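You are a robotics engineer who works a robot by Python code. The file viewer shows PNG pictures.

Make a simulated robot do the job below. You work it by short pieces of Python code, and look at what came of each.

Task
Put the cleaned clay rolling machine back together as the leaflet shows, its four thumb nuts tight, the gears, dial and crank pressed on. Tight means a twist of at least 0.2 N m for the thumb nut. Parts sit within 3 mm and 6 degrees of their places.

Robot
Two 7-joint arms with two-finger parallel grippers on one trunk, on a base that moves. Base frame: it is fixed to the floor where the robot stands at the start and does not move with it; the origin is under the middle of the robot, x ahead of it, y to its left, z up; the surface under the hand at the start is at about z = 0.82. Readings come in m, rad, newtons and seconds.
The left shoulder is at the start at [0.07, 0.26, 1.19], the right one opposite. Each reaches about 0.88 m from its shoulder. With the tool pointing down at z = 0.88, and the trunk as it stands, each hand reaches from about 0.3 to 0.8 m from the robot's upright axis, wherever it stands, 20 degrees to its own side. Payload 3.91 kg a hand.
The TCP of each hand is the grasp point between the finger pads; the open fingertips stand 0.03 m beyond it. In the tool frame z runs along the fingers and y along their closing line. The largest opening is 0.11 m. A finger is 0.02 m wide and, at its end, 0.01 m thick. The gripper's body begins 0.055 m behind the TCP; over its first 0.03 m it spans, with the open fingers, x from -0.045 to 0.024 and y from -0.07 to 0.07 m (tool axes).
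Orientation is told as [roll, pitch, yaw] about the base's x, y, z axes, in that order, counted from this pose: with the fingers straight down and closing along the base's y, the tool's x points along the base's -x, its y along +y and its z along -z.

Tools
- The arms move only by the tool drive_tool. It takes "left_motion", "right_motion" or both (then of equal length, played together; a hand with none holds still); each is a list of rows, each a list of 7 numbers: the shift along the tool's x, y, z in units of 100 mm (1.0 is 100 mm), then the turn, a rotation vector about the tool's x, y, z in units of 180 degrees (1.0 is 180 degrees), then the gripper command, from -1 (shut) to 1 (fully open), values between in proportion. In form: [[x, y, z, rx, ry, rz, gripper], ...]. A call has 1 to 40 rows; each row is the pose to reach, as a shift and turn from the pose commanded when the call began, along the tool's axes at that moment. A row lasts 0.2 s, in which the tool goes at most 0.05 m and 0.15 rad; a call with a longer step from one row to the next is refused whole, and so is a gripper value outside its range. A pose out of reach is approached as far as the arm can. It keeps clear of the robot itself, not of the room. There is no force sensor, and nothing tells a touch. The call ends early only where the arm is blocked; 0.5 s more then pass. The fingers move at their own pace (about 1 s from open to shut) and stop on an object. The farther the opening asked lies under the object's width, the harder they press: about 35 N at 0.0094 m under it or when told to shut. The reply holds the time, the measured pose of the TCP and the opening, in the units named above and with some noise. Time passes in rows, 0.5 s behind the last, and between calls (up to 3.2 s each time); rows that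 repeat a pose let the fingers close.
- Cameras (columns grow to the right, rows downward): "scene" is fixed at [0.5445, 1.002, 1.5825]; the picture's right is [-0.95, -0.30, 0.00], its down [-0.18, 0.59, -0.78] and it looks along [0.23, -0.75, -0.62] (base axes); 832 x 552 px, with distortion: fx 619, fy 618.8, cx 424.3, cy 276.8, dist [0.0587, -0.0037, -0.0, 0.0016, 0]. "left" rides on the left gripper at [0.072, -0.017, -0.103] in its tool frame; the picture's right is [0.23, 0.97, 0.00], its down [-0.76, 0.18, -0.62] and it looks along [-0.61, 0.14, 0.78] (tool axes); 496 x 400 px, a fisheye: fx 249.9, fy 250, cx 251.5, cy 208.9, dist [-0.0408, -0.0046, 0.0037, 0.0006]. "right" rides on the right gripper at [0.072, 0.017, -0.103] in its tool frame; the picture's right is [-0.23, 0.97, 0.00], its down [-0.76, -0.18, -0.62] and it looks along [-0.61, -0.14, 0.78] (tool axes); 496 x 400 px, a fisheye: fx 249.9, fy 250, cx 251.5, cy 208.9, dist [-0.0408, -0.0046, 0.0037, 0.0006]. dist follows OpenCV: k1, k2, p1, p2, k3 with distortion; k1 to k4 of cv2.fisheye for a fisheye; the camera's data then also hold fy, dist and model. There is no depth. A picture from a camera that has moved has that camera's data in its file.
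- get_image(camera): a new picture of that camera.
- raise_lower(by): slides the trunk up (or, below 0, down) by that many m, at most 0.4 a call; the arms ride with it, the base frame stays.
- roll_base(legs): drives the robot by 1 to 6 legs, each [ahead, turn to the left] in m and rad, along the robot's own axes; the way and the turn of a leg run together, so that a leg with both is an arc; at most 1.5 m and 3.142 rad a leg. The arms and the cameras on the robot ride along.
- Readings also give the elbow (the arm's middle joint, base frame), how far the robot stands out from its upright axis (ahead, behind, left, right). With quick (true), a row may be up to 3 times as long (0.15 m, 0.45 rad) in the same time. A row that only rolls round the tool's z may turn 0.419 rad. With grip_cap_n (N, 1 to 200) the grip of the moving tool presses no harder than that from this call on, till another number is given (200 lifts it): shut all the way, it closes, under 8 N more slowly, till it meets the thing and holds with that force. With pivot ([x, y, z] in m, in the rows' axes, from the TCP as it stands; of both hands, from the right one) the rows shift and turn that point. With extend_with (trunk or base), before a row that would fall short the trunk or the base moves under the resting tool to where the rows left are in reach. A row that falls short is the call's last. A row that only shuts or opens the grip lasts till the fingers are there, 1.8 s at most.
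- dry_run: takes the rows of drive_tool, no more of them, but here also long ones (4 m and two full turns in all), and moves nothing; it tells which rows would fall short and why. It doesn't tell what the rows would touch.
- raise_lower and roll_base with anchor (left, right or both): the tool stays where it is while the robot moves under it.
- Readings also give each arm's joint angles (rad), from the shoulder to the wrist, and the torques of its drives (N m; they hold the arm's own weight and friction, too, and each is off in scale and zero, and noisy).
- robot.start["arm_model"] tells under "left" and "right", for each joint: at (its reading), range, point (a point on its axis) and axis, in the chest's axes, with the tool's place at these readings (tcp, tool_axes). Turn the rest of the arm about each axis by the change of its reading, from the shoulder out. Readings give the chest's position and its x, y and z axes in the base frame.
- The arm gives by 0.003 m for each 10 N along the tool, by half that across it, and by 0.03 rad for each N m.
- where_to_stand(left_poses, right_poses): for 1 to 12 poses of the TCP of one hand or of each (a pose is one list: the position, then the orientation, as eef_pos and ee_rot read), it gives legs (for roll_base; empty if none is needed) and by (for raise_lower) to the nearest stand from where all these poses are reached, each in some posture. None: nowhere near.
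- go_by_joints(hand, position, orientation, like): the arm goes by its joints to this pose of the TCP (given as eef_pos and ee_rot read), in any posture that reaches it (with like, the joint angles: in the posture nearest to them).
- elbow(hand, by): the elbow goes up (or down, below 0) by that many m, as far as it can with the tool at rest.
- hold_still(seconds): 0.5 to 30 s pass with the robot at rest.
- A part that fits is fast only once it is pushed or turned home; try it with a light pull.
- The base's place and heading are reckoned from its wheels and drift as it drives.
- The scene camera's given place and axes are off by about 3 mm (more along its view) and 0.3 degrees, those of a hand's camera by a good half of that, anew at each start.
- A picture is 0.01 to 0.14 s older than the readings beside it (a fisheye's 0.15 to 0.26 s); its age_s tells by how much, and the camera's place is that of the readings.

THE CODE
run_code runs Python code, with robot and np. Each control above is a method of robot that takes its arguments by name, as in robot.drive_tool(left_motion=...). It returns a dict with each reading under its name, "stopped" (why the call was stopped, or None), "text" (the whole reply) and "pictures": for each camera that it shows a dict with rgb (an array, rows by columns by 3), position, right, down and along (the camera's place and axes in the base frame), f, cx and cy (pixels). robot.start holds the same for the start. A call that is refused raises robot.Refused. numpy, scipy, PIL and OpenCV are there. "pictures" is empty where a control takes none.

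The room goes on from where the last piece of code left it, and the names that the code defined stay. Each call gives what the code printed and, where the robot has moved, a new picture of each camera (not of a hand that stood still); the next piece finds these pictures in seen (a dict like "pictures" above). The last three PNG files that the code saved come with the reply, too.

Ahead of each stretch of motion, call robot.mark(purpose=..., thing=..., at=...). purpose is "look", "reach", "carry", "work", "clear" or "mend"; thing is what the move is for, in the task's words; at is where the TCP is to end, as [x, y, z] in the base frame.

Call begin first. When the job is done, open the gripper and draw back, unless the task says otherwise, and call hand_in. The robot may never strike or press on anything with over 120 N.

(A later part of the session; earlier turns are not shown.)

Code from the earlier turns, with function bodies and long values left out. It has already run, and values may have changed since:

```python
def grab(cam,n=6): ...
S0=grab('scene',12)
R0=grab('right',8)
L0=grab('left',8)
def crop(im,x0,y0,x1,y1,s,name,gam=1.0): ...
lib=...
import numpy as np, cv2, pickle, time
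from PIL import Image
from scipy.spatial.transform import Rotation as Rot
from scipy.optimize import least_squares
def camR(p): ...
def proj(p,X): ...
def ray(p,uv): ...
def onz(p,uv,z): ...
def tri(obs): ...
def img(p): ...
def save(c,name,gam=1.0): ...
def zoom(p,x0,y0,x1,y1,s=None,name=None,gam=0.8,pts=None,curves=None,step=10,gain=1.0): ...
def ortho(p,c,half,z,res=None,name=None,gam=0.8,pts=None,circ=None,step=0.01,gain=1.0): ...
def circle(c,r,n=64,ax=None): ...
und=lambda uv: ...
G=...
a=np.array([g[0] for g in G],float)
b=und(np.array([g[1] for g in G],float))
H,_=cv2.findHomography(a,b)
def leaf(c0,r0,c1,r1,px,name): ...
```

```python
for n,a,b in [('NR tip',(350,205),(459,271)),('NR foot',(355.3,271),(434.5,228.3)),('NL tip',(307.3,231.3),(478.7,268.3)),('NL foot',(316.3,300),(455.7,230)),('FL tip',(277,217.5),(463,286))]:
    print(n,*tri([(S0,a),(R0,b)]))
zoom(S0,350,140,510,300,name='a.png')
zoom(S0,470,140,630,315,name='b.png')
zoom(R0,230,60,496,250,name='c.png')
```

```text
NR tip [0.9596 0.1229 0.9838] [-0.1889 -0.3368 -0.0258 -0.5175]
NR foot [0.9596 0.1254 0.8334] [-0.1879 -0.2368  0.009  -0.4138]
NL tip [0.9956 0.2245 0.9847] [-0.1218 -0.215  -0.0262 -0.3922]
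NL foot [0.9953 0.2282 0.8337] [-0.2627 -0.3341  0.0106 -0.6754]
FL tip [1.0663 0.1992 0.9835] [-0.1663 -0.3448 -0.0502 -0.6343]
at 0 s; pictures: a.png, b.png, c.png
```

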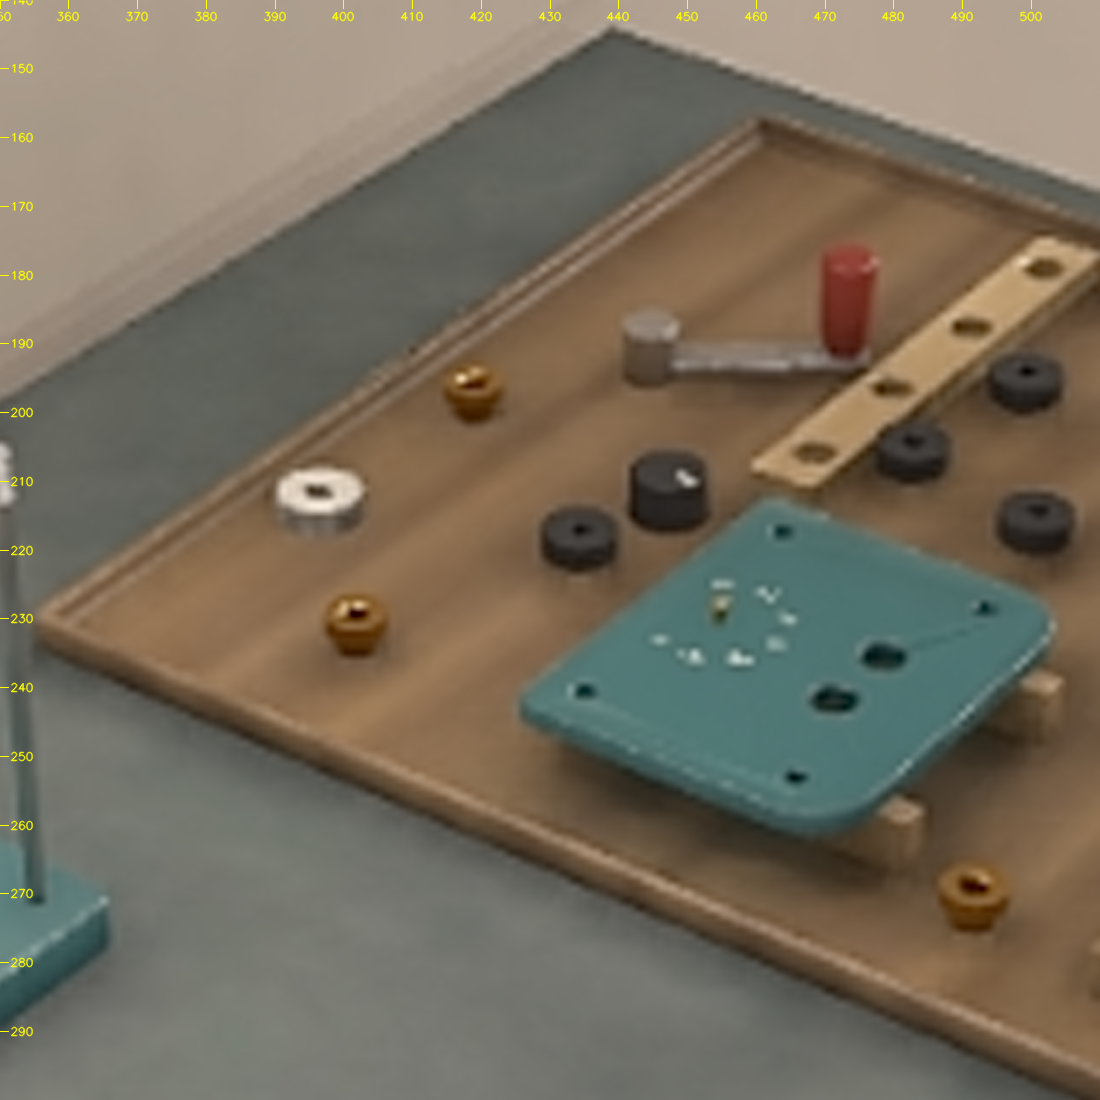

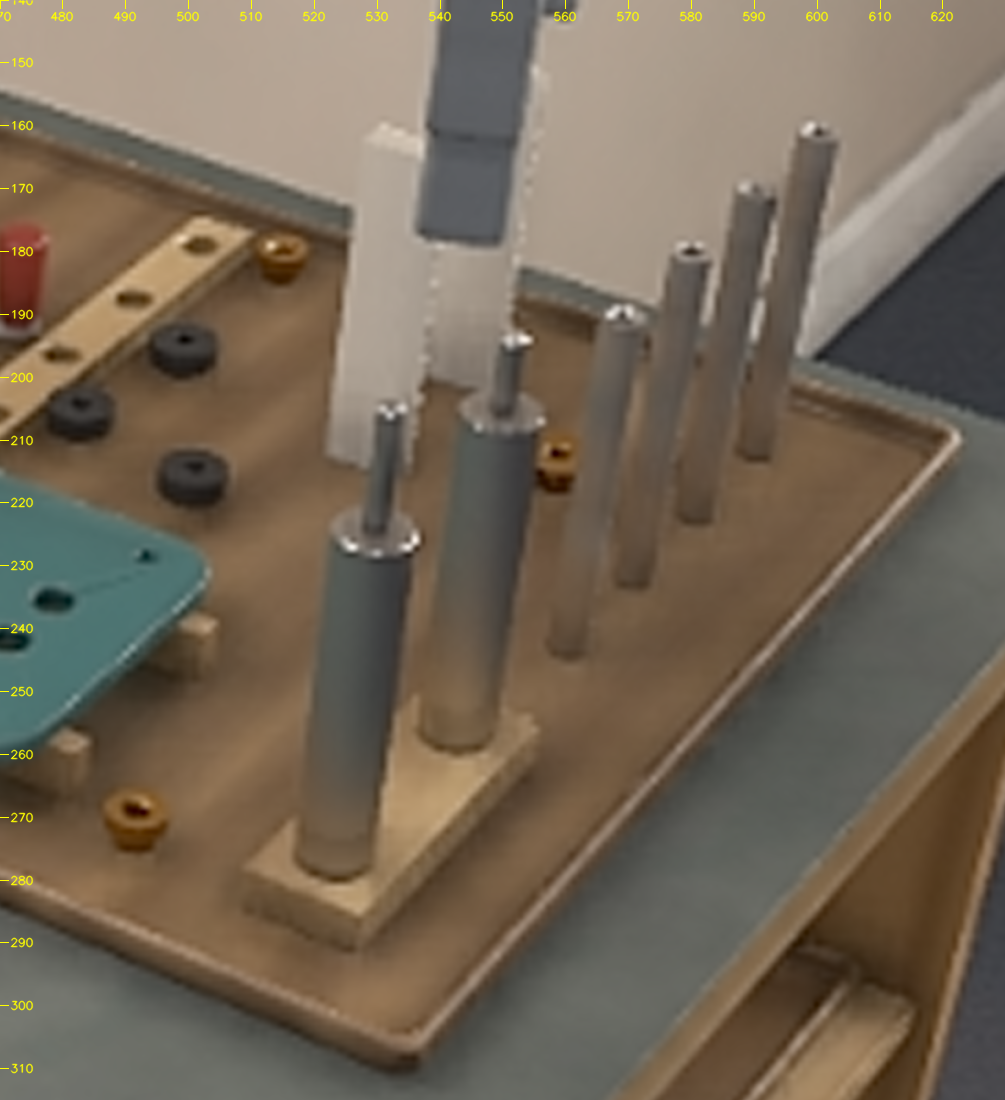

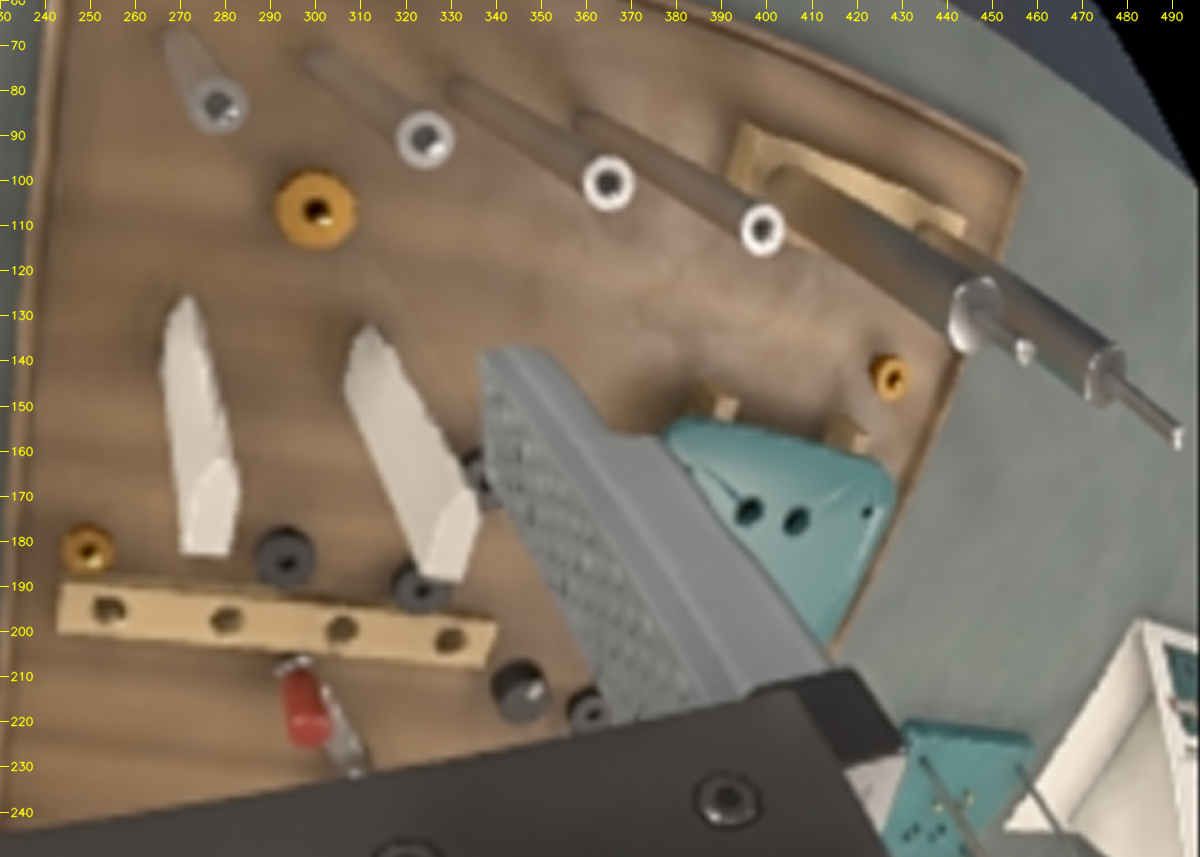

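```python
Lp=lambda x,y:(10+(x+.5)/5-.5,(y+.5)/5-.5)
O={
'sp1':[(S0,(600,161)),(R0,(278.3,83.3))],
'sp2':[(S0,(589.7,170)),(R0,(324.3,91)),(L0,Lp(199,246))],
'sp3':[(S0,(580,180)),(R0,(365,100.7)),(L0,Lp(294,280))],
'sp4':[(S0,(569.5,190.2)),(R0,(399,111)),(L0,Lp(403,319))],
'gearB':[(S0,(559,212)),(R0,(300.3,106.5)),(L0,Lp(361,324))],
'bushA':[(S0,(491.5,268.7)),(R0,(427.7,144)),(L0,Lp(897,599))],
'bushB':[(S0,(515,179.5)),(R0,(249.5,182))],
'bushC':[(S0,(402,229)),(L0,Lp(689,1005))],
'nut1':[(S0,(499.3,194)),(R0,(293.6,184.5)),(L0,Lp(306,633))],
'nut2':[(S0,(483,204.3)),(R0,(323.7,191)),(L0,Lp(398,693))],
'nut3':[(S0,(501,214.4)),(L0,Lp(447,598))],
'nut4':[(S0,(434.6,217)),(R0,(361.7,218.3))],
'dial':[(S0,(447.4,208.8)),(R0,(346,214.7))],
'rollS tip':[(S0,(552.2,194.3)),(R0,(457.3,138)),(L0,Lp(570,436))],
'rollS sh':[(S0,(550,205.8)),(R0,(446.3,129.7)),(L0,Lp(610,416))],
'rollL tip':[(S0,(532.5,205)),(R0,(491.3,157.3)),(L0,Lp(814,578))],
'rollL sh':[(S0,(529.8,224.5)),(R0,(475,143)),(L0,Lp(860,530))],
'tp h1':[(S0,(478.6,235.4)),(R0,(396,173.3)),(L0,Lp(668,692))],
'tp h2':[(S0,(471.4,241.7)),(R0,(406.4,175.5))],
'tp c1':[(S0,(465.8,253)),(R0,(422.3,173.5)),(L0,Lp(829,741))],
'tp c2':[(S0,(493.4,228.5)),(L0,Lp(593,629))],
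'tp c3':[(S0,(464,217.2)),(L0,Lp(546,778))],
'tp c4':[(S0,(435.2,240.5)),(L0,Lp(764,885))],
'crank knob':[(S0,(473.7,177.8)),(R0,(298.5,221)),(L0,Lp(279,789))],
'crank hub':[(S0,(444.7,187.4)),(L0,Lp(356,879))],
'scr top':[(S0,(534,162.5)),(R0,(330,179)),(L0,Lp(200,568))],
}
P0={}
for k,v in O.items():
    X,e=tri(v); P0[k]=X; print(k,X,np.round(e,1))
print('bushD',onz(S0,(419,195.7),0.833),'gearW',onz(S0,(396.6,211.5),0.83))
print('tray corners',[onz(S0,q,0.825) for q in [(356,230),(461,157),(623,209),(535,308)]])
print('table',[onz(S0,q,0.816) for q in [(439,144),(655,216),(372,548),(282,240),(0,405)]])
print('FR',onz(S0,(320.5,192.5),0.984),onz(S0,(328,257.7),0.8335))
print('holes',onz(S0,(318.7,269.2),.8335),onz(S0,(308.3,276.3),.8335))
print('pins',[onz(S0,q,.840) for q in [(328.5,272.3),(332.2,274),(318.3,279.2),(322,281.3)]])
print('leaflet',onz(S0,(340,353),.816),onz(S0,(108,546),.816),onz(S0,(31,468),.816),tri([(S0,(255,194)),(R0,(496,270))]), onz(R0,(452.5,244),.816),onz(R0,(483,197),.816))
```

```text
sp1 [ 0.5398 -0.2526  0.9456] [0.8 0.3 0.  0.5]
sp2 [ 0.5556 -0.2053  0.9485] [ 1.5 -0.6 -0.2  0.5  1.2  0.6]
sp3 [ 0.5716 -0.1577  0.949 ] [ 0.8 -0.9 -0.3  0.3  1.2  0.3]
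sp4 [ 0.5874 -0.1105  0.9495] [ 0.6 -1.1 -0.4  0.1  1.1  0.3]
gearB [ 0.6054 -0.2181  0.8284] [ 0.8 -0.5 -0.3  0.4  1.2  0.4]
bushA [0.7044 0.0355 0.8328] [ 0.7 -0.8 -1.2  0.3  1.4  0.4]
bushB [ 0.7268 -0.3283  0.8287] [0.4 0.4 0.  0.5]
bushC [ 0.9233 -0.0527  0.8245] [-0.  -0.   0.  -0.1]
nut1 [ 0.7484 -0.2511  0.8306] [ 0.8 -0.3 -0.4  0.4  1.2  0.3]
nut2 [ 0.7746 -0.1958  0.831 ] [ 0.8 -0.5 -0.5  0.2  1.3  0.5]
nut3 [ 0.7293 -0.1736  0.8243] [ 0.1  0.1 -0.1  0.2]
nut4 [ 0.8664 -0.1105  0.8305] [ 0.  0. -0.  0.]
dial [ 0.8469 -0.1487  0.8315] [ 0.3  0.4 -0.   0.5]
rollS tip [ 0.6147 -0.0302  0.9829] [ 0.3 -1.9 -0.9 -0.1  1.4  0.1]
rollS sh [ 0.6148 -0.0306  0.9572] [ 0.7 -1.7 -1.   0.2  1.6  0.2]
rollL tip [0.6409 0.0445 0.9988] [ 0.2 -1.8 -1.2 -0.4  1.1  0.2]
rollL sh [0.6404 0.0449 0.9568] [ 0.6 -1.3 -1.2  0.1  1.2  0.2]
tp h1 [ 0.7509 -0.0493  0.8476] [ 0.9 -1.  -1.1  0.1  1.7  0.7]
tp h2 [ 0.7609 -0.0196  0.8471] [-0. -0.  0. -0.]
tp c1 [0.7615 0.0189 0.8477] [ 0.7 -1.  -1.3 -0.2  1.6  0.6]
tp c2 [ 0.7301 -0.091   0.8397] [-0. -0.  0. -0.]
tp c3 [ 0.801  -0.1146  0.8403] [-0.1 -0.1  0.1 -0.1]
tp c4 [ 0.8358 -0.01    0.8413] [-0.1 -0.2  0.1 -0.2]
crank knob [ 0.8124 -0.254   0.8613] [ 0.7 -0.3 -0.4  0.7  1.4 -0.1]
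crank hub [ 0.8806 -0.2425  0.8296] [-0. -0.  0. -0.]
scr top [ 0.6722 -0.2085  0.9458] [ 1.3 -0.2 -0.3  0.5  1.2  0.5]
bushD [ 0.9258 -0.1828  0.833 ] gearW [ 0.9548 -0.1076  0.83  ]
tray corners [array([ 1.017 , -0.0186,  0.825 ]), array([ 0.8843, -0.4106,  0.825 ]), array([ 0.4717, -0.275 ,  0.825 ]), array([0.6048, 0.1208, 0.825 ])]
table [array([ 0.9642, -0.4819,  0.816 ]), array([ 0.4015, -0.2805,  0.816 ]), array([0.7296, 0.6319, 0.816 ]), array([1.1594, 0.052 , 0.816 ]), array([1.3631, 0.5814, 0.816 ])]
FR [1.0281 0.0999 0.984 ] [1.028  0.1019 0.8335]
holes [1.0299 0.1422 0.8335] [1.0396 0.1688 0.8335]
pins [array([1.0034, 0.153 , 0.84  ]), array([0.9943, 0.1558, 0.84  ]), array([1.0131, 0.1785, 0.84  ]), array([1.0037, 0.1822, 0.84  ])]
leaflet [0.9064 0.3264 0.816 ] [1.0509 0.7246 0.816 ] [1.2312 0.6595 0.816 ] (array([1.0326, 0.2919, 1.0702]), array([ 4.6116, 10.7544,  3.2722, 21.7642])) [1.0923 0.2691 0.816 ] [0.9113 0.3422 0.816 ]
at 0 s; pictures: none, as the robot has not moved
```

```python
a=ortho(S0,(0.785,-0.045),0.1,0.847,res=0.0003,step=0.02)
b=ortho(L0,(0.785,-0.045),0.1,0.843,res=0.0003,step=0.02)
Image.fromarray(np.hstack([a,b])).save('a.png')
zoom(S0,500,0,690,190,name='b.png',gam=0.55)
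for i in range(6):
    p=robot.get_image(camera='right')['pictures']['right']; print(p['position'],p['right'],p['along'],p['age_s'])
print([m for m in dir(robot) if not m.startswith('_')])
print([onz(S0,q,z) for z in (0.2,0.3) for q in [(648,490),(660,462),(700,440),(760,435),(645,530)]])
```

```text
[ 0.4904 -0.2708  1.2112] [0.2268 0.9739 0.0032] [ 0.6071 -0.1388 -0.7824] 0.218
[ 0.4904 -0.2708  1.2112] [0.2268 0.9739 0.0032] [ 0.6071 -0.1388 -0.7824] 0.218
[ 0.4904 -0.2708  1.2112] [0.2268 0.9739 0.0032] [ 0.6071 -0.1388 -0.7824] 0.218
[ 0.4904 -0.2708  1.2112] [0.2268 0.9739 0.0032] [ 0.6071 -0.1388 -0.7824] 0.218
[ 0.4904 -0.2708  1.2112] [0.2268 0.9739 0.0032] [ 0.6071 -0.1388 -0.7824] 0.218
[ 0.4904 -0.2708  1.2112] [0.2268 0.9739 0.0032] [ 0.6071 -0.1388 -0.7824] 0.218
['Refused', 'start']
[array([ 0.2798, -0.011 ,  0.2   ]), array([ 0.2524, -0.1043,  0.2   ]), array([ 0.1531, -0.2082,  0.2   ]), array([ 0.0033, -0.2745,  0.2   ]), array([0.2846, 0.0995, 0.2   ]), array([0.299 , 0.0622, 0.3   ]), array([ 0.2735, -0.0243,  0.3   ]), array([ 0.1814, -0.1206,  0.3   ]), array([ 0.0424, -0.1821,  0.3   ]), array([0.3034, 0.1648, 0.3   ])]
at 0 s; pictures: a.png, b.png
```

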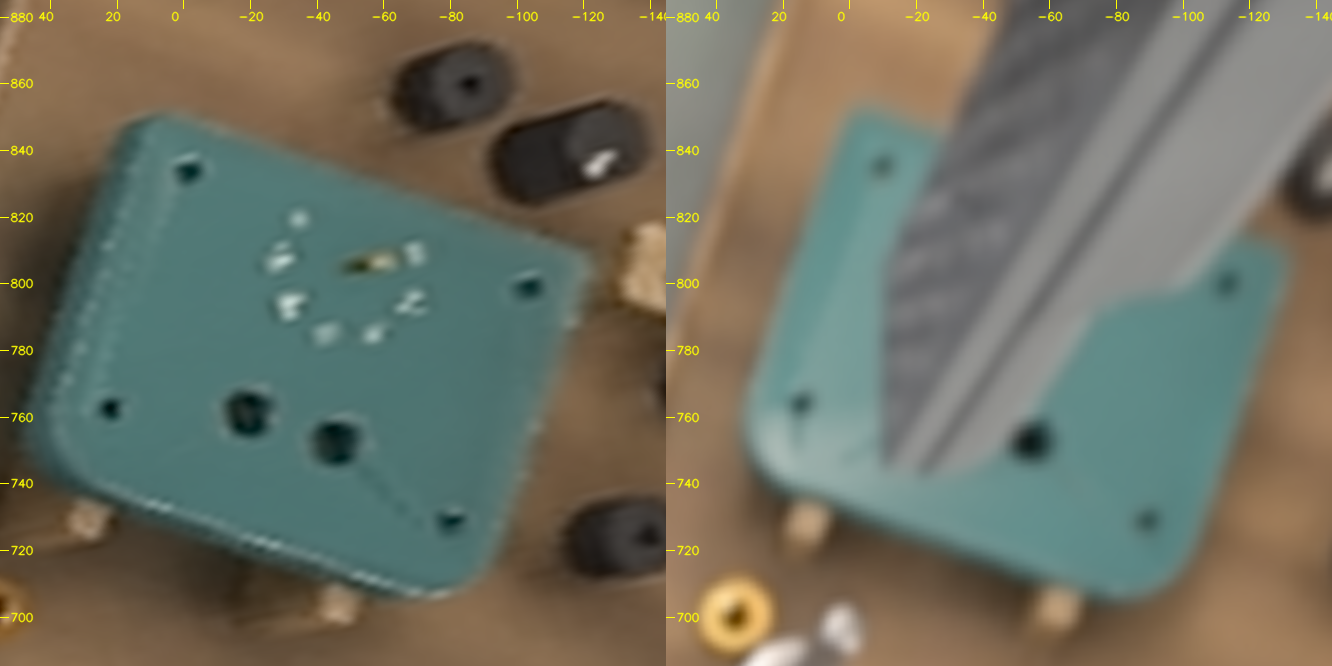

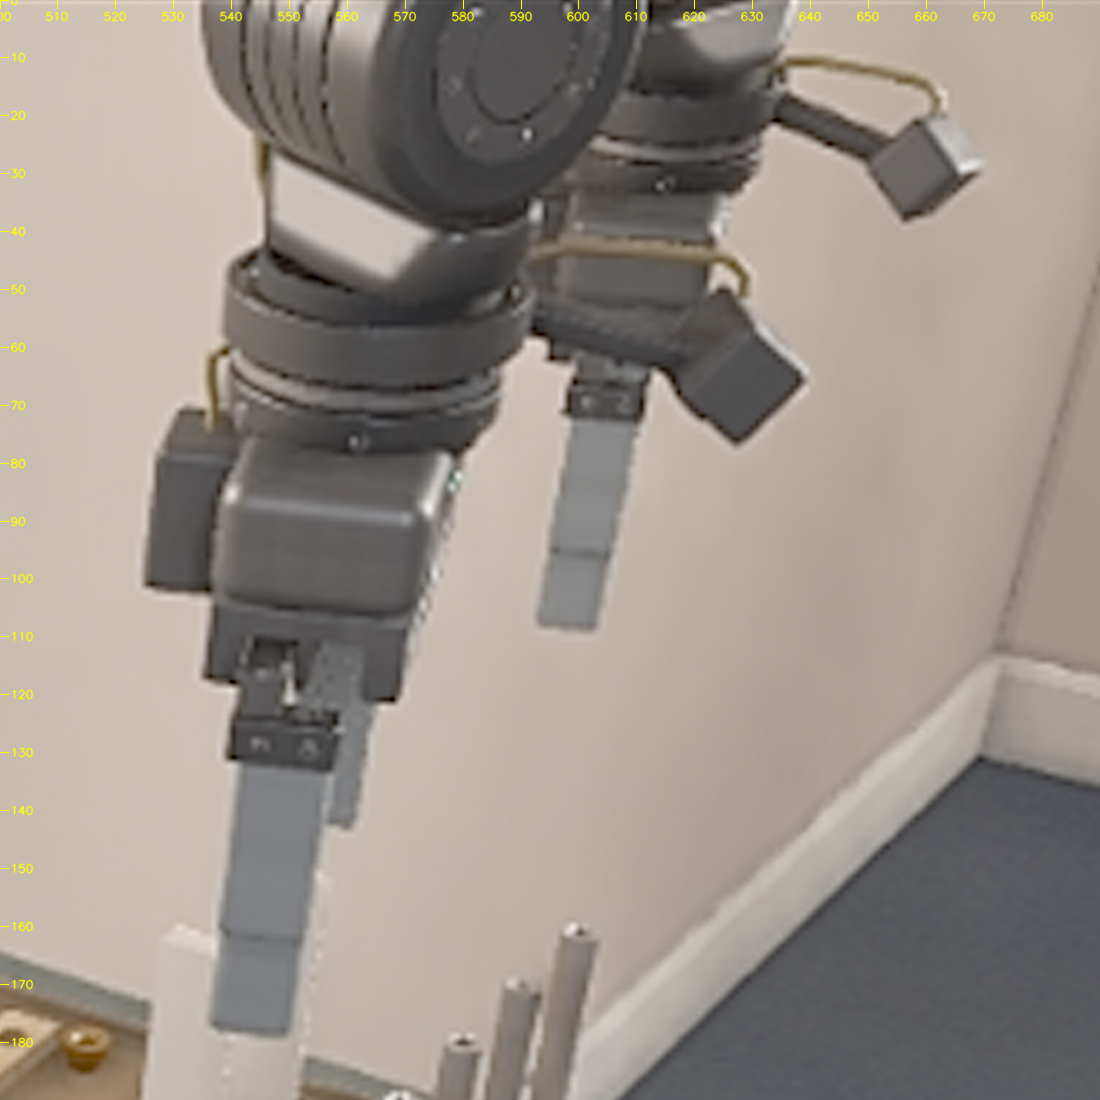

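```python
lib2=r'''
def rz(a): return Rot.from_rotvec([0,0,a]).as_matrix()
def rax(ax,a): return Rot.from_rotvec(np.asarray(ax,float)*a).as_matrix()
RD=np.diag([-1.,1,-1])
def rpy2R(r): return Rot.from_euler('xyz',r).as_matrix()@RD
def R2rpy(R): return Rot.from_matrix(R@RD.T).as_euler('xyz')
def rodr(a,t):
    K=np.array([[0,-a[2],a[1]],[a[2],0,-a[0]],[-a[1],a[0],0]]); return np.eye(3)+np.sin(t)*K+(1-np.cos(t))*K@K
class Arm:
    def __init__(s,m):
        s.q0=np.array(m['at']); s.rng=np.array(m['range']); s.P=np.array(m['point']); s.A=np.array(m['axis']); s.A/=np.linalg.norm(s.A,axis=1)[:,None]
        s.t=np.array(m['tcp']); T=np.array(m['tool_axes']).T; u,_,vt=np.linalg.svd(T); s.R=u@vt
    def fk(s,q,full=False):
        R=np.eye(3); t=np.zeros(3); Ps=[];As=[]
        for i in range(7):
            Ps.append(R@s.P[i]+t); As.append(R@s.A[i])
            Ri=rodr(s.A[i],q[i]-s.q0[i]); t=R@(s.P[i]-Ri@s.P[i])+t; R=R@Ri
        p=R@s.t+t
        if full: return p,R@s.R,np.array(Ps),np.array(As)
        return p,R@s.R
    def jac(s,q):
        p,R,Ps,As=s.fk(q,True); return p,R,np.vstack([np.cross(As,p-Ps).T,As.T])
    def ik(s,p,R,q,m=0.03,it=60):
        q=np.array(q,float); lo=s.rng[:,0]+m; hi=s.rng[:,1]-m; q=np.clip(q,lo,hi); W=np.array([1,1,1,.3,.3,.3])
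        for k in range(it):
            pp,RR,J=s.jac(q); e=np.r_[p-pp,Rot.from_matrix(R@RR.T).as_rotvec()]*W
            if np.linalg.norm(e)<1e-4: break
            J=J*W[:,None]; free=np.ones(7,bool)
            for _ in range(4):
                Jf=J*free; d=Jf.T@np.linalg.solve(Jf@Jf.T+1e-4*np.eye(6),e)
                bad=((q<=lo+1e-9)&(d<0))|((q>=hi-1e-9)&(d>0))
                if not bad.any(): break
                free&=~bad
            d*=min(1,0.4/(np.abs(d).max()+1e-9)); q=np.clip(q+d,lo,hi)
        return q,np.linalg.norm(e)
'''
open('lib2.py','w').write(lib2); exec(lib2)
AR=Arm(robot.start['arm_model']['right']); AL=Arm(robot.start['arm_model']['left'])
TH=np.radians(-18.7); U=np.array([np.cos(TH),np.sin(TH),0]); V=np.array([-np.sin(TH),np.cos(TH),0]); Z=np.array([0,0,1.])
T2=lambda X:np.array([X@U,X@V,X[2]])
P0['bushD']=np.array([0.922,-0.187,0.831]);P0['gearW']=np.array([0.955,-0.108,0.83]);P0['bushC']=onz(S0,(402,229),0.832);P0['mach']=np.array([1.0124,0.163,0.8335])
for k,v in P0.items(): print(k,T2(v))
for q in [(439,144),(655,216),(372,548),(282,240),(0,405),(340,353),(108,546),(31,468)]: print(q,T2(onz(S0,q,.816)))
r=robot.where_to_stand(right_poses=[list(P0['mach']+[0.035,-0.012,0.03])+[0,0,TH+1.57],list(P0['sp1'])+[0,0,TH+1.57],list(P0['gearW']+[0,0,.03])+[0,0,TH+1.57],list(P0['mach']+[0.05,0.03,0.3])+[0,0,TH+1.57]])
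print(r)
```

```text
sp1 [ 0.5923 -0.0662  0.9456]
sp2 [ 0.5921 -0.0163  0.9485]
sp3 [0.592  0.0339 0.949 ]
sp4 [0.5918 0.0837 0.9495]
gearB [ 0.6434 -0.0125  0.8284]
bushA [0.6558 0.2595 0.8328]
bushB [ 0.7937 -0.078   0.8287]
bushC [0.8845 0.2548 0.832 ]
nut1 [0.7894 0.0021 0.8306]
nut2 [0.7965 0.0629 0.831 ]
nut3 [0.7464 0.0693 0.8243]
nut4 [0.8561 0.1732 0.8305]
dial [0.8499 0.1307 0.8315]
rollS tip [0.592  0.1684 0.9829]
rollS sh [0.5922 0.1682 0.9572]
rollL tip [0.5928 0.2476 0.9988]
rollL sh [0.5922 0.2479 0.9568]
tp h1 [0.727  0.194  0.8476]
tp h2 [0.727  0.2254 0.8471]
tp c1 [0.7153 0.262  0.8477]
tp c2 [0.7207 0.1479 0.8397]
tp c3 [0.7954 0.1482 0.8403]
tp c4 [0.7948 0.2585 0.8413]
crank knob [0.8509 0.0199 0.8613]
crank hub [0.9119 0.0526 0.8296]
scr top [0.7036 0.0181 0.9458]
bushD [0.9333 0.1185 0.831 ]
gearW [0.9392 0.2039 0.83  ]
mach [0.9067 0.479  0.8335]
(439, 144) [ 1.0679 -0.1473  0.816 ]
(655, 216) [ 0.4702 -0.137   0.816 ]
(372, 548) [0.4885 0.8324 0.816 ]
(282, 240) [1.0815 0.4209 0.816 ]
(0, 405) [1.1047 0.9878 0.816 ]
(340, 353) [0.7539 0.5998 0.816 ]
(108, 546) [0.7631 1.0233 0.816 ]
(31, 468) [0.9547 1.0194 0.816 ]
{'stopped': None, 'text': 'legs: [[0.0, 0.876], [0.5858, 0.0], [0.0, -0.353]]\nby: 0.0', 'legs': [[0.0, 0.876], [0.5858, 0.0], [0.0, -0.353]], 'by': 0.0, 'pictures': {}}
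at 0 s; pictures: scene
```

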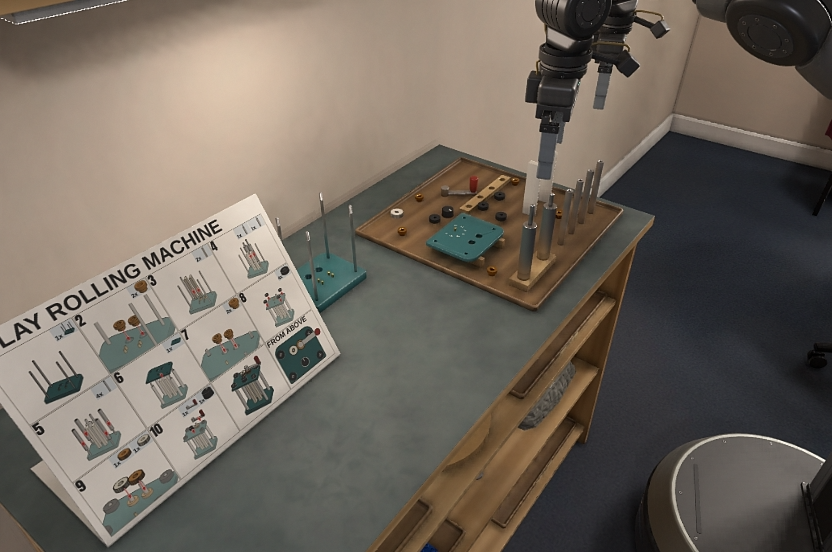

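```python
def Rg(g): return rz(TH+np.radians(g))@RD
def W(u,v,z): return u*U+v*V+z*Z
rng=np.random.default_rng(0)
def best(arm,p,R,stand,seeds=None,n=6,m=0.08):
    u0,v0,psi,cz=stand; Rb=rz(TH+np.radians(psi)); c=W(u0,v0,cz)
    pl=Rb.T@(p-c); Rl=Rb.T@R; out=[]
    S=[arm.q0,np.array([1.3,.4,-1.2,1.0,-1.2,.8,0]),np.array([1.3,.4,-1.2,1.0,-1.2,.8,-2]),np.array([.8,.3,0,1.0,0,1,0]),np.array([2.2,.3,-2.2,1.0,-1.2,.8,0])] if seeds is None else seeds
    for s in S:
        q,e=arm.ik(pl,Rl,s,m=m,it=40)
        if e<5e-4: return q
    return None
poses={'hole':(W(.93,.48,.868),90),'FL top':(W(.9435,.533,1.13),90),'FL nut':(W(.9435,.533,1.0),90),'FR top':(W(.9435,.425,1.13),90),'gearW':(W(.94,.204,.852),90),'crank':(W(.91,.05,.852),90),'bushB':(W(.794,-.078,.855),90),'sp1':(W(.592,-.066,.95),90),'sp1up':(W(.592,-.066,1.15),90),'rollL':(W(.592,.248,1.0),90),'bushA':(W(.656,.26,.855),90),'gearB':(W(.643,-.012,.855),90)}
t=time.time()
for psi in (20,30,40,50):
  for v0 in (0.42,0.50,0.58):
    for cz in (1.05,1.19):
        st=(0.165,v0,psi,cz)
        bad=[k for k,(p,g) in poses.items() if best(AR,p,Rg(g),st) is None]
        print(st,bad)
print(time.time()-t)
zoom(S0,360,190,680,552,name='a.png',step=20,gam=0.6)
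```

```text
(0.165, 0.42, 20, 1.05) ['hole', 'FL top', 'FL nut', 'FR top', 'sp1up']
(0.165, 0.42, 20, 1.19) ['FL top', 'FL nut', 'FR top', 'rollL']
(0.165, 0.5, 20, 1.05) ['hole', 'FL top', 'FL nut', 'FR top', 'crank', 'sp1up']
(0.165, 0.5, 20, 1.19) ['hole', 'FL top', 'FL nut', 'FR top', 'rollL']
(0.165, 0.58, 20, 1.05) ['FL top', 'FL nut', 'FR top', 'gearW', 'crank', 'sp1up']
(0.165, 0.58, 20, 1.19) ['FL top', 'FL nut', 'FR top', 'gearW', 'crank', 'bushB', 'rollL']
(0.165, 0.42, 30, 1.05) ['FL top', 'FL nut', 'FR top', 'sp1up', 'rollL', 'bushA']
(0.165, 0.42, 30, 1.19) ['FL top', 'FL nut', 'FR top', 'rollL']
(0.165, 0.5, 30, 1.05) ['FL top', 'FL nut', 'FR top', 'sp1up', 'rollL']
(0.165, 0.5, 30, 1.19) ['FL top', 'FR top', 'rollL']
(0.165, 0.58, 30, 1.05) ['FL top', 'FL nut', 'FR top', 'rollL']
(0.165, 0.58, 30, 1.19) ['FL top', 'FR top', 'crank', 'rollL']
(0.165, 0.42, 40, 1.05) ['FL top', 'FL nut', 'FR top', 'sp1', 'sp1up', 'rollL', 'bushA']
(0.165, 0.42, 40, 1.19) ['FL top', 'FR top', 'sp1up', 'rollL']
(0.165, 0.5, 40, 1.05) ['FL top', 'FL nut', 'FR top', 'sp1', 'sp1up', 'rollL', 'bushA']
(0.165, 0.5, 40, 1.19) ['FL top', 'FR top', 'sp1up', 'rollL']
(0.165, 0.58, 40, 1.05) ['FL top', 'FL nut', 'FR top', 'rollL']
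(0.165, 0.58, 40, 1.19) ['FL top', 'FR top', 'rollL']
(0.165, 0.42, 50, 1.05) ['FL top', 'FL nut', 'FR top', 'sp1', 'sp1up', 'rollL', 'bushA', 'gearB']
(0.165, 0.42, 50, 1.19) ['FL top', 'FR top', 'sp1up', 'rollL', 'bushA']
(0.165, 0.5, 50, 1.05) ['FL top', 'FL nut', 'FR top', 'sp1', 'sp1up', 'rollL', 'bushA', 'gearB']
(0.165, 0.5, 50, 1.19) ['FL top', 'sp1up', 'rollL']
(0.165, 0.58, 50, 1.05) ['FL top', 'FR top', 'sp1', 'rollL', 'gearB']
(0.165, 0.58, 50, 1.19) ['sp1up', 'rollL']
9.178942441940308
at 0 s; pictures: a.png
```

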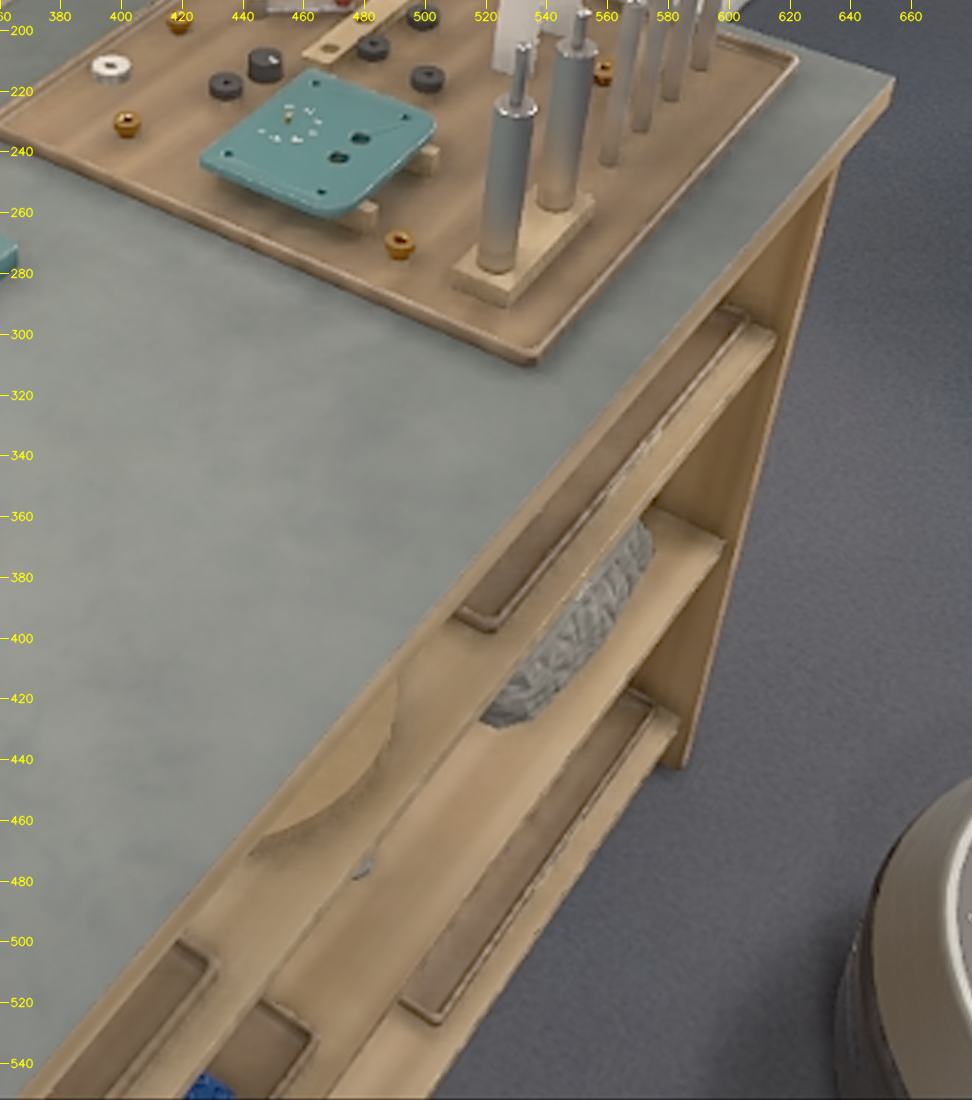

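```python
print('foot',T2(onz(S0,(586,443),0)), 'low shelf',[T2(onz(S0,q,0.1)) for q in [(582,429),(502,552)]])
print('edge',[T2(onz(S0,q,0.816)) for q in [(654,216),(600,281),(520,375),(440,467),(366,552)]])
# vectorised IK over many seeds
def rodr_b(a,t):
    K=np.array([[0,-a[2],a[1]],[a[2],0,-a[0]],[-a[1],a[0],0]]); return np.eye(3)+np.sin(t)[:,None,None]*K+(1-np.cos(t))[:,None,None]*(K@K)
def fkb(s,Q):
    n=len(Q); R=np.tile(np.eye(3),(n,1,1)); t=np.zeros((n,3)); Ps=[];As=[]
    for i in range(7):
        Ps.append(R@s.P[i]+t); As.append(R@s.A[i]); Ri=rodr_b(s.A[i],Q[:,i]-s.q0[i])
        t=np.einsum('nij,nj->ni',R,s.P[i]-Ri@s.P[i])+t; R=R@Ri
    p=R@s.t+t; Ps=np.stack(Ps,1); As=np.stack(As,1)
    return p,R@s.R,np.concatenate([np.cross(As,p[:,None]-Ps),As],2).transpose(0,2,1),Ps
def ikb(s,p,R,Q,m=0.03,it=45):
    lo=s.rng[:,0]+m; hi=s.rng[:,1]-m; Q=np.clip(Q,lo,hi); Wt=np.array([1,1,1,.3,.3,.3])
    for k in range(it):
        pp,RR,J,_=fkb(s,Q); e=np.concatenate([p-pp,Rot.from_matrix(R@RR.transpose(0,2,1)).as_rotvec()],1)*Wt
        J=J*Wt[:,None]; free=np.ones_like(Q,bool)
        for _ in range(3):
            Jf=J*free[:,None,:]; d=np.einsum('nij,ni->nj',Jf,np.linalg.solve(Jf@Jf.transpose(0,2,1)+2e-4*np.eye(6),e[...,None])[...,0])
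            free&=~(((Q<=lo+1e-9)&(d<0))|((Q>=hi-1e-9)&(d>0)))
        d*=np.minimum(1,0.5/(np.abs(d).max(1)+1e-9))[:,None]; Q=np.clip(Q+d,lo,hi)
    return Q,np.linalg.norm(e,axis=1)
def sols(arm,p,R,stand,n=40,m=0.05):
    u0,v0,psi,cz=stand; Rb=rz(TH+np.radians(psi)); c=W(u0,v0,cz)
    Q=rng.uniform(arm.rng[:,0],arm.rng[:,1],(n,7)); Q[:,0]=rng.uniform(0,2.8,n); Q[:,1]=rng.uniform(-.2,1.5,n)
    Q,e=ikb(arm,Rb.T@(p-c),Rb.T@R,Q,m); return Q[e<5e-4]
st=(0.165,0.56,45,1.27)
for k,(p,g) in poses.items():
    Q=sols(AR,p,Rg(g),st,100); print(k,len(Q)); 
    if len(Q): 
        Q=Q[np.argsort(Q[:,2])]; print(np.round(Q[np.linspace(0,len(Q)-1,4).astype(int)],2))
```

```text
foot [ 0.4855 -0.116   0.    ] low shelf [array([ 0.4968, -0.0763,  0.1   ]), array([0.4995, 0.3805, 0.1   ])]
edge [array([ 0.472 , -0.1357,  0.816 ]), array([0.4737, 0.1527, 0.816 ]), array([0.479 , 0.4624, 0.816 ]), array([0.4857, 0.6844, 0.816 ]), array([0.4913, 0.8408, 0.816 ])]
hole 55
[[ 1.72  0.99 -2.52  1.28 -0.79  0.29  1.16]
 [ 1.04  1.06 -1.14  1.08 -1.41 -0.2   0.73]
 [ 1.35  0.24  1.75  1.1   1.36 -0.13  2.58]
 [ 1.73  0.44  2.52  1.32  0.59  0.36  2.05]]
FL top 34
[[ 2.25  0.85 -2.52  1.24 -1.34  0.53  1.02]
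 [ 2.23  0.86 -2.46  1.22 -1.38  0.51  1.  ]
 [ 2.14  0.22  2.11  1.33  1.04  0.69  2.34]
 [ 2.33  0.34  2.52  1.43  0.37  0.84  1.97]]
FL nut 48
[[ 2.01  0.91 -2.52  1.3  -1.06  0.41  1.16]
 [ 1.77  0.99 -1.99  1.2  -1.38  0.19  0.98]
 [ 1.66  0.17  1.76  1.18  1.42  0.16  2.57]
 [ 2.05  0.36  2.52  1.41  0.49  0.59  2.04]]
FR top 38
[[-0.59  2.52 -0.44  1.49 -0.3   0.81  1.41]
 [ 1.99  0.33  1.71  1.28  1.42  0.46  2.31]
 [ 2.21  0.36  2.04  1.41  0.93  0.7   2.07]
 [ 2.49  0.53  2.52  1.5   0.05  0.83  1.59]]
gearW 65
[[ 1.57  1.35 -2.51  0.93 -0.74  0.51  0.6 ]
 [ 0.58  1.25 -0.54  0.49 -1.36 -0.18 -0.14]
 [ 1.2   0.92  2.04  0.58  1.29  0.02  2.37]
 [ 1.57  1.    2.52  0.93  0.73  0.51  1.77]]
crank 36
[[ 1.06  1.41 -2.48  0.59 -0.24  0.88  0.73]
 [ 0.69  1.29 -1.9   0.26 -0.69  0.97  0.29]
 [ 0.45  1.04  1.21  0.32  0.67 -1.37 -2.83]
 [ 0.14  0.99  1.37  0.52 -0.45 -1.51 -1.8 ]]
bushB 75
[[ 2.7   2.01 -1.27  0.16 -0.6  -1.28 -1.91]
 [-0.79  1.4  -0.55  0.47 -0.38  0.94  0.32]
 [ 2.54  1.82  1.89  0.27  0.58  1.01  1.21]
 [ 2.21  1.72  2.52  0.56 -0.01  0.93  0.65]]
sp1 42
[[ 0.46  1.99 -2.52  1.5   0.46  0.45  0.63]
 [ 1.33  2.41 -1.97  1.41 -1.04  0.26 -0.18]
 [ 2.92  1.44  0.68  1.38  1.14  0.21  0.99]
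 [ 1.21  1.5   2.09  1.31  1.4   0.02  1.11]]
sp1up 6
[[ 0.03  2.21 -2.52  1.48  0.97  0.69  0.85]
 [ 0.03  2.21 -2.52  1.48  0.97  0.69  0.85]
 [ 0.05  2.24 -2.48  1.5   0.9   0.71  0.82]
 [ 0.48  2.51 -1.98  1.56 -0.32  0.81  0.22]]
rollL 0
bushA 49
[[ 1.98  2.13 -2.33  2.14 -1.33 -0.4   0.83]
 [ 0.66  1.82 -1.73  2.17 -0.53 -0.32  0.93]
 [ 2.85  1.28  2.05  2.17 -0.18 -0.31  0.98]
 [ 1.98  0.99  2.34  2.17  0.47 -0.32  1.07]]
gearB 52
[[ 0.72  1.88 -2.44  1.49  0.13  0.31  0.59]
 [-0.87  1.69 -1.47  1.43  0.79  0.18  0.98]
 [ 2.04  1.45  1.85  1.42  0.84  0.16  1.01]
 [ 0.76  1.23  2.5   1.29  1.36 -0.19  1.31]]
at 0 s; pictures: none, as the robot has not moved
```

```python
def Rtool(z,x):
    z=np.asarray(z,float); z=z/np.linalg.norm(z); x=np.asarray(x,float); x=x-z*(x@z); x/=np.linalg.norm(x); return np.stack([x,np.cross(z,x),z],1)
a=np.radians(20)
PS={k:(p,Rg(g)) for k,(p,g) in poses.items()}
PS['scr pick180']=(W(.70,-.04,.96),Rg(180)); PS['scr put0']=(W(.895,.493,.97),Rg(0))
PS['pinch n']=(W(.76,.285,.875),Rtool(-V*np.cos(a)-Z*np.sin(a),-U)); PS['put n']=(W(.915,.40,.98),Rtool(V,U))
PS['pinch f']=(W(.76,.285,.875),Rtool(-V*np.cos(a)-Z*np.sin(a),U)); PS['put f']=(W(.915,.40,.98),Rtool(V,-U))
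def nat(Q): return Q[(Q[:,2]<0.3)&(Q[:,0]>0.2)&(Q[:,3]>0.35)&(Q[:,1]<2.2)] if len(Q) else Q
t=time.time()
for psi,v0 in [(25,.5),(25,.58),(35,.5),(35,.56),(35,.62),(45,.56),(45,.62)]:
    out=[]
    for k,(p,R) in PS.items():
        ok=''.join('x' if len(nat(sols(AR,p,R,(0.17,v0,psi,cz),24,0.07))) else '.' for cz in (1.12,1.22,1.32,1.42))
        out.append(k+':'+ok)
    print(psi,v0,' | '.join(out))
print(time.time()-t)
```

```text
25 0.5 hole:xxx. | FL top:...x | FL nut:.xx. | FR top:..xx | gearW:xxx. | crank:xxx. | bushB:.xx. | sp1:xxxx | sp1up:..xx | rollL:...x | bushA:xxxx | gearB:xxxx | scr pick180:xxxx | scr put0:xxxx | pinch n:...x | put n:xxx. | pinch f:...x | put f:xxx.
25 0.58 hole:xxx. | FL top:..xx | FL nut:.xxx | FR top:..xx | gearW:xx.. | crank:.... | bushB:.x.. | sp1:xxxx | sp1up:..xx | rollL:..xx | bushA:.xxx | gearB:xxxx | scr pick180:xxxx | scr put0:xxxx | pinch n:...x | put n:xxx. | pinch f:...x | put f:xxx.
35 0.5 hole:xxxx | FL top:..xx | FL nut:xxxx | FR top:..xx | gearW:xxx. | crank:xxx. | bushB:xxx. | sp1:..x. | sp1up:.... | rollL:...x | bushA:.xxx | gearB:x.xx | scr pick180:xxxx | scr put0:xxxx | pinch n:.... | put n:xxx. | pinch f:.... | put f:xxx.
35 0.56 hole:xxxx | FL top:.xxx | FL nut:xxxx | FR top:..xx | gearW:xx.. | crank:.x.. | bushB:.xx. | sp1:.xxx | sp1up:...x | rollL:...x | bushA:xxxx | gearB:xxxx | scr pick180:xxxx | scr put0:x.xx | pinch n:.... | put n:xxx. | pinch f:.... | put f:xxx.
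35 0.62 hole:xxxx | FL top:..xx | FL nut:xxxx | FR top:..xx | gearW:xxx. | crank:.... | bushB:.... | sp1:.xxx | sp1up:...x | rollL:..xx | bushA:xxxx | gearB:xxxx | scr pick180:xxxx | scr put0:xxxx | pinch n:.... | put n:xxx. | pinch f:.... | put f:xxx.
45 0.56 hole:xxxx | FL top:..xx | FL nut:.xxx | FR top:...x | gearW:.xx. | crank:.x.. | bushB:xx.. | sp1:.x.. | sp1up:.... | rollL:...x | bushA:xxxx | gearB:..x. | scr pick180:..xx | scr put0:.xxx | pinch n:.... | put n:x.x. | pinch f:.... | put f:x.x.
45 0.62 hole:xxxx | FL top:..xx | FL nut:.xxx | FR top:...x | gearW:.xx. | crank:.... | bushB:.... | sp1:.xx. | sp1up:.... | rollL:...x | bushA:.xxx | gearB:xxx. | scr pick180:xxx. | scr put0:.xxx | pinch n:.... | put n:x... | pinch f:...x | put f:x...
10.47944974899292
at 0 s; pictures: none, as the robot has not moved
```

```python
PS['rollLup']=(W(.592,.248,1.04),Rg(90)); PS['rollL0']=(W(.592,.248,1.02),Rg(0)); PS['roll put']=(W(.93,.465,1.14),Rg(90))
PS['FL top']=(W(.9435,.533,1.12),Rg(90)); PS['sp1up']=(W(.592,-.066,1.03),Rg(90))
t=time.time()
for psi,v0 in [(22,.5),(22,.54),(26,.5),(26,.54),(30,.5),(30,.54)]:
    out=[]
    for k,(p,R) in PS.items():
        ok=''.join('x' if len(nat(sols(AR,p,R,(0.175,v0,psi,cz),50,0.04))) else '.' for cz in (1.26,1.31,1.36,1.41))
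        if ok!='xxxx': out.append(k+':'+ok)
    print(psi,v0,' | '.join(out))
print(time.time()-t)
```

```text
22 0.5 hole:xx.. | FL top:.xxx | FL nut:xxx. | FR top:.xxx | gearW:xx.. | crank:xx.. | bushB:xxx. | rollL:..xx | pinch n:...x | put n:xx.. | pinch f:...x | put f:xx.. | rollLup:...x | rollL0:.... | roll put:.xxx
22 0.54 hole:xxx. | FL top:...x | gearW:xx.. | crank:.... | bushB:xxx. | rollL:..xx | pinch n:...x | put n:xx.. | pinch f:...x | put f:xx.. | rollLup:...x | rollL0:...x
26 0.5 hole:xxx. | FL top:..xx | gearW:xxx. | crank:xx.. | rollL:..xx | pinch n:.... | put n:xxx. | pinch f:.... | put f:xxx. | rollLup:...x | rollL0:....
26 0.54 hole:xxx. | FL top:.xxx | gearW:xx.. | crank:x... | bushB:xxx. | rollL:..xx | pinch n:...x | put n:xx.. | pinch f:...x | put f:xx.. | rollLup:...x | rollL0:...x
30 0.5 gearW:xxx. | crank:xxx. | sp1up:.xxx | rollL:...x | pinch n:.... | put n:xxx. | pinch f:.... | put f:xxx. | rollLup:.... | rollL0:....
30 0.54 gearW:xxx. | crank:xx.. | bushB:xxx. | sp1up:.xxx | rollL:..xx | pinch n:.... | put n:xxx. | pinch f:.... | put f:xxx. | rollLup:...x | rollL0:...x
13.260518312454224
at 0 s; pictures: none, as the robot has not moved
```

```python
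LOG=[]; PICS={'S0':S0,'R0':R0,'L0':L0}
def log(r):
    global last
    last=r; LOG.append({k:v for k,v in r.items() if k!='pictures'}); return r
tgt=W(0.168,0.53,0); hd=TH+np.radians(26); b=np.arctan2(tgt[1],tgt[0])
print(tgt,hd,b)
robot.mark(purpose='reach',thing='bushes and base plate of the clay rolling machine',at=[0.924,0.232,1.108])
r=log(robot.roll_base(legs=[[0,float(b)],[float(np.hypot(tgt[0],tgt[1])),0],[0,float(hd-b)]]))
print(r['text']); print(r['pictures'].keys()); print(repr(r['right_joint angles']),repr(r['right_eef_pos']))
```

```text
[0.3291 0.4482 0.    ] 0.12740903539558607 0.937457657671287
time: 8.0
left_eef_pos: [0.9212, 0.6506, 1.169]
left_ee_rot: [0.0, 0.002, 0.115]
left_gripper_width: 0.11
left_joint angles: [2.213, -0.003, -2.208, 0.988, -1.463, 0.867, 2.395]
left_joint torques: [17.58, 1.79, 6.26, -1.54, 0.01, -0.12, -0.35]
left_elbow: [0.6823, 0.7255, 1.3993]
right_eef_pos: [0.9203, 0.2271, 1.1072]
right_ee_rot: [-0.001, 0.002, 0.113]
right_gripper_width: 0.1102
right_joint angles: [2.171, 0.522, -2.032, 1.527, -1.463, 0.517, 2.484]
right_joint torques: [21.79, -3.39, 6.16, -2.88, -0.43, 0.18, -0.04]
right_elbow: [0.7342, 0.0681, 1.3733]
trunk travel left (down, up): [-0.7, 0.24]
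robot x, y, heading: [0.3296, 0.448, 0.112]
stands out: [0.667, 0.284, 0.33, 0.506]
chest position: [0.3271, 0.4511, 1.1904]
chest axes: [[0.9935, 0.1136, -0.0003], [-0.1136, 0.9935, -0.0007], [0.0002, 0.0007, 1.0]]
dict_keys([])
[2.171, 0.522, -2.032, 1.527, -1.463, 0.517, 2.484] [0.9203, 0.2271, 1.1072]
at 8 s; pictures: scene, right, left
```

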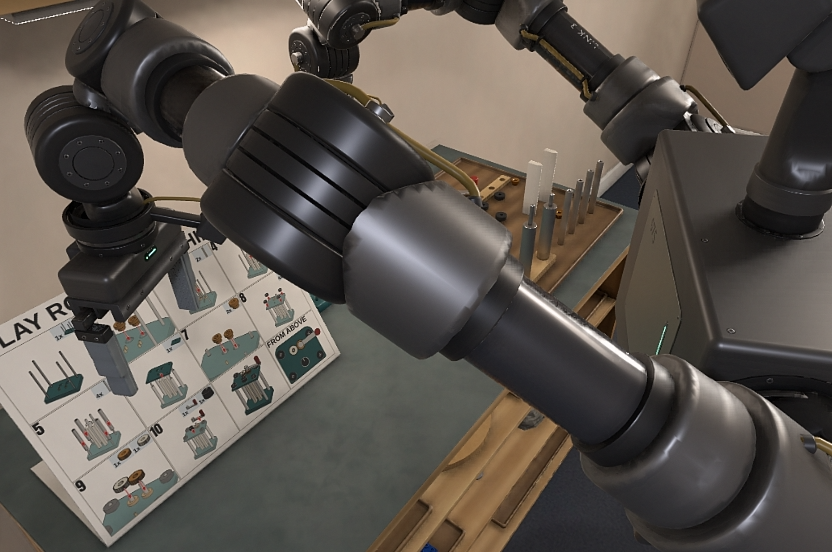

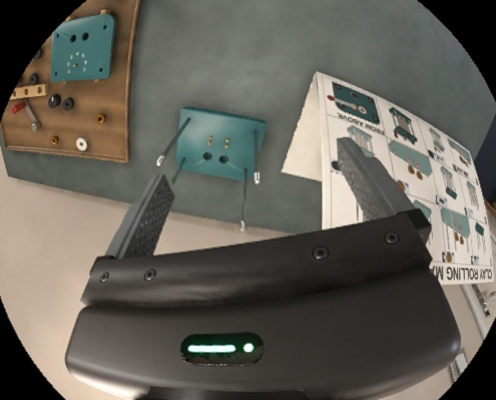

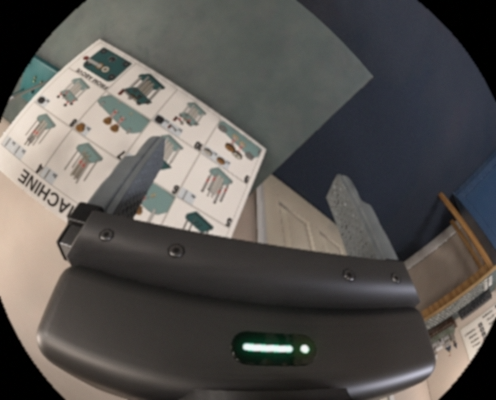

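```python
def toolpose(r,h): return np.array(r[h+'_eef_pos'],float), rpy2R(r[h+'_ee_rot'])
def grab(cam,n=6,name=None):
    ims=[]
    for i in range(n):
        p=robot.get_image(camera=cam)['pictures'][cam]; ims.append(p['rgb'].astype(np.float32))
    p=dict(p); p['f32']=np.mean(ims,0); p['rgb']=np.clip(p['f32']+.5,0,255).astype(np.uint8); p['cam']=cam
    if cam!='scene': p['tp'],p['tR']=toolpose(last,cam); p['logi']=len(LOG)-1
    if name: PICS[name]=p
    return p
R1=grab('right',8,'R1'); L1=grab('left',8,'L1')
for p,r_,h in [(R0,robot.start,'right'),(R1,last,'right'),(seen['right'],last,'right'),(L0,robot.start,'left'),(L1,last,'left')]:
    t_,R_=toolpose(r_,h); print(h,R_.T@(p['position']-t_),(camR(p)@R_).ravel(),p['age_s'])
zoom(R1,150,90,290,240,name='a.png')
zoom(R1,0,0,150,170,name='b.png')
ortho(R1,(1.012,0.163),0.1,0.8335,name='c.png')
```

```text
right [ 0.0727  0.0188 -0.1037] [-0.2258  0.9742 -0.002  -0.7624 -0.178  -0.6222 -0.6065 -0.139   0.7829] 0.218
right [ 0.0736  0.0181 -0.1054] [-0.2266  0.974  -0.001  -0.7603 -0.1775 -0.6248 -0.6087 -0.1408  0.7808] 0.216
right [ 0.0736  0.0181 -0.1054] [-0.2266  0.974  -0.001  -0.7603 -0.1775 -0.6248 -0.6087 -0.1408  0.7808] 0.216
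left [ 0.0706 -0.017  -0.1029] [ 0.2281  0.9736  0.0021 -0.7603  0.1795 -0.6242 -0.6082  0.1408  0.7812] 0.208
left [ 0.071  -0.0149 -0.1035] [ 0.2258  0.9742  0.0004 -0.7605  0.1765 -0.6249 -0.6088  0.1408  0.7807] 0.207
at 8 s; pictures: a.png, b.png, c.png
```

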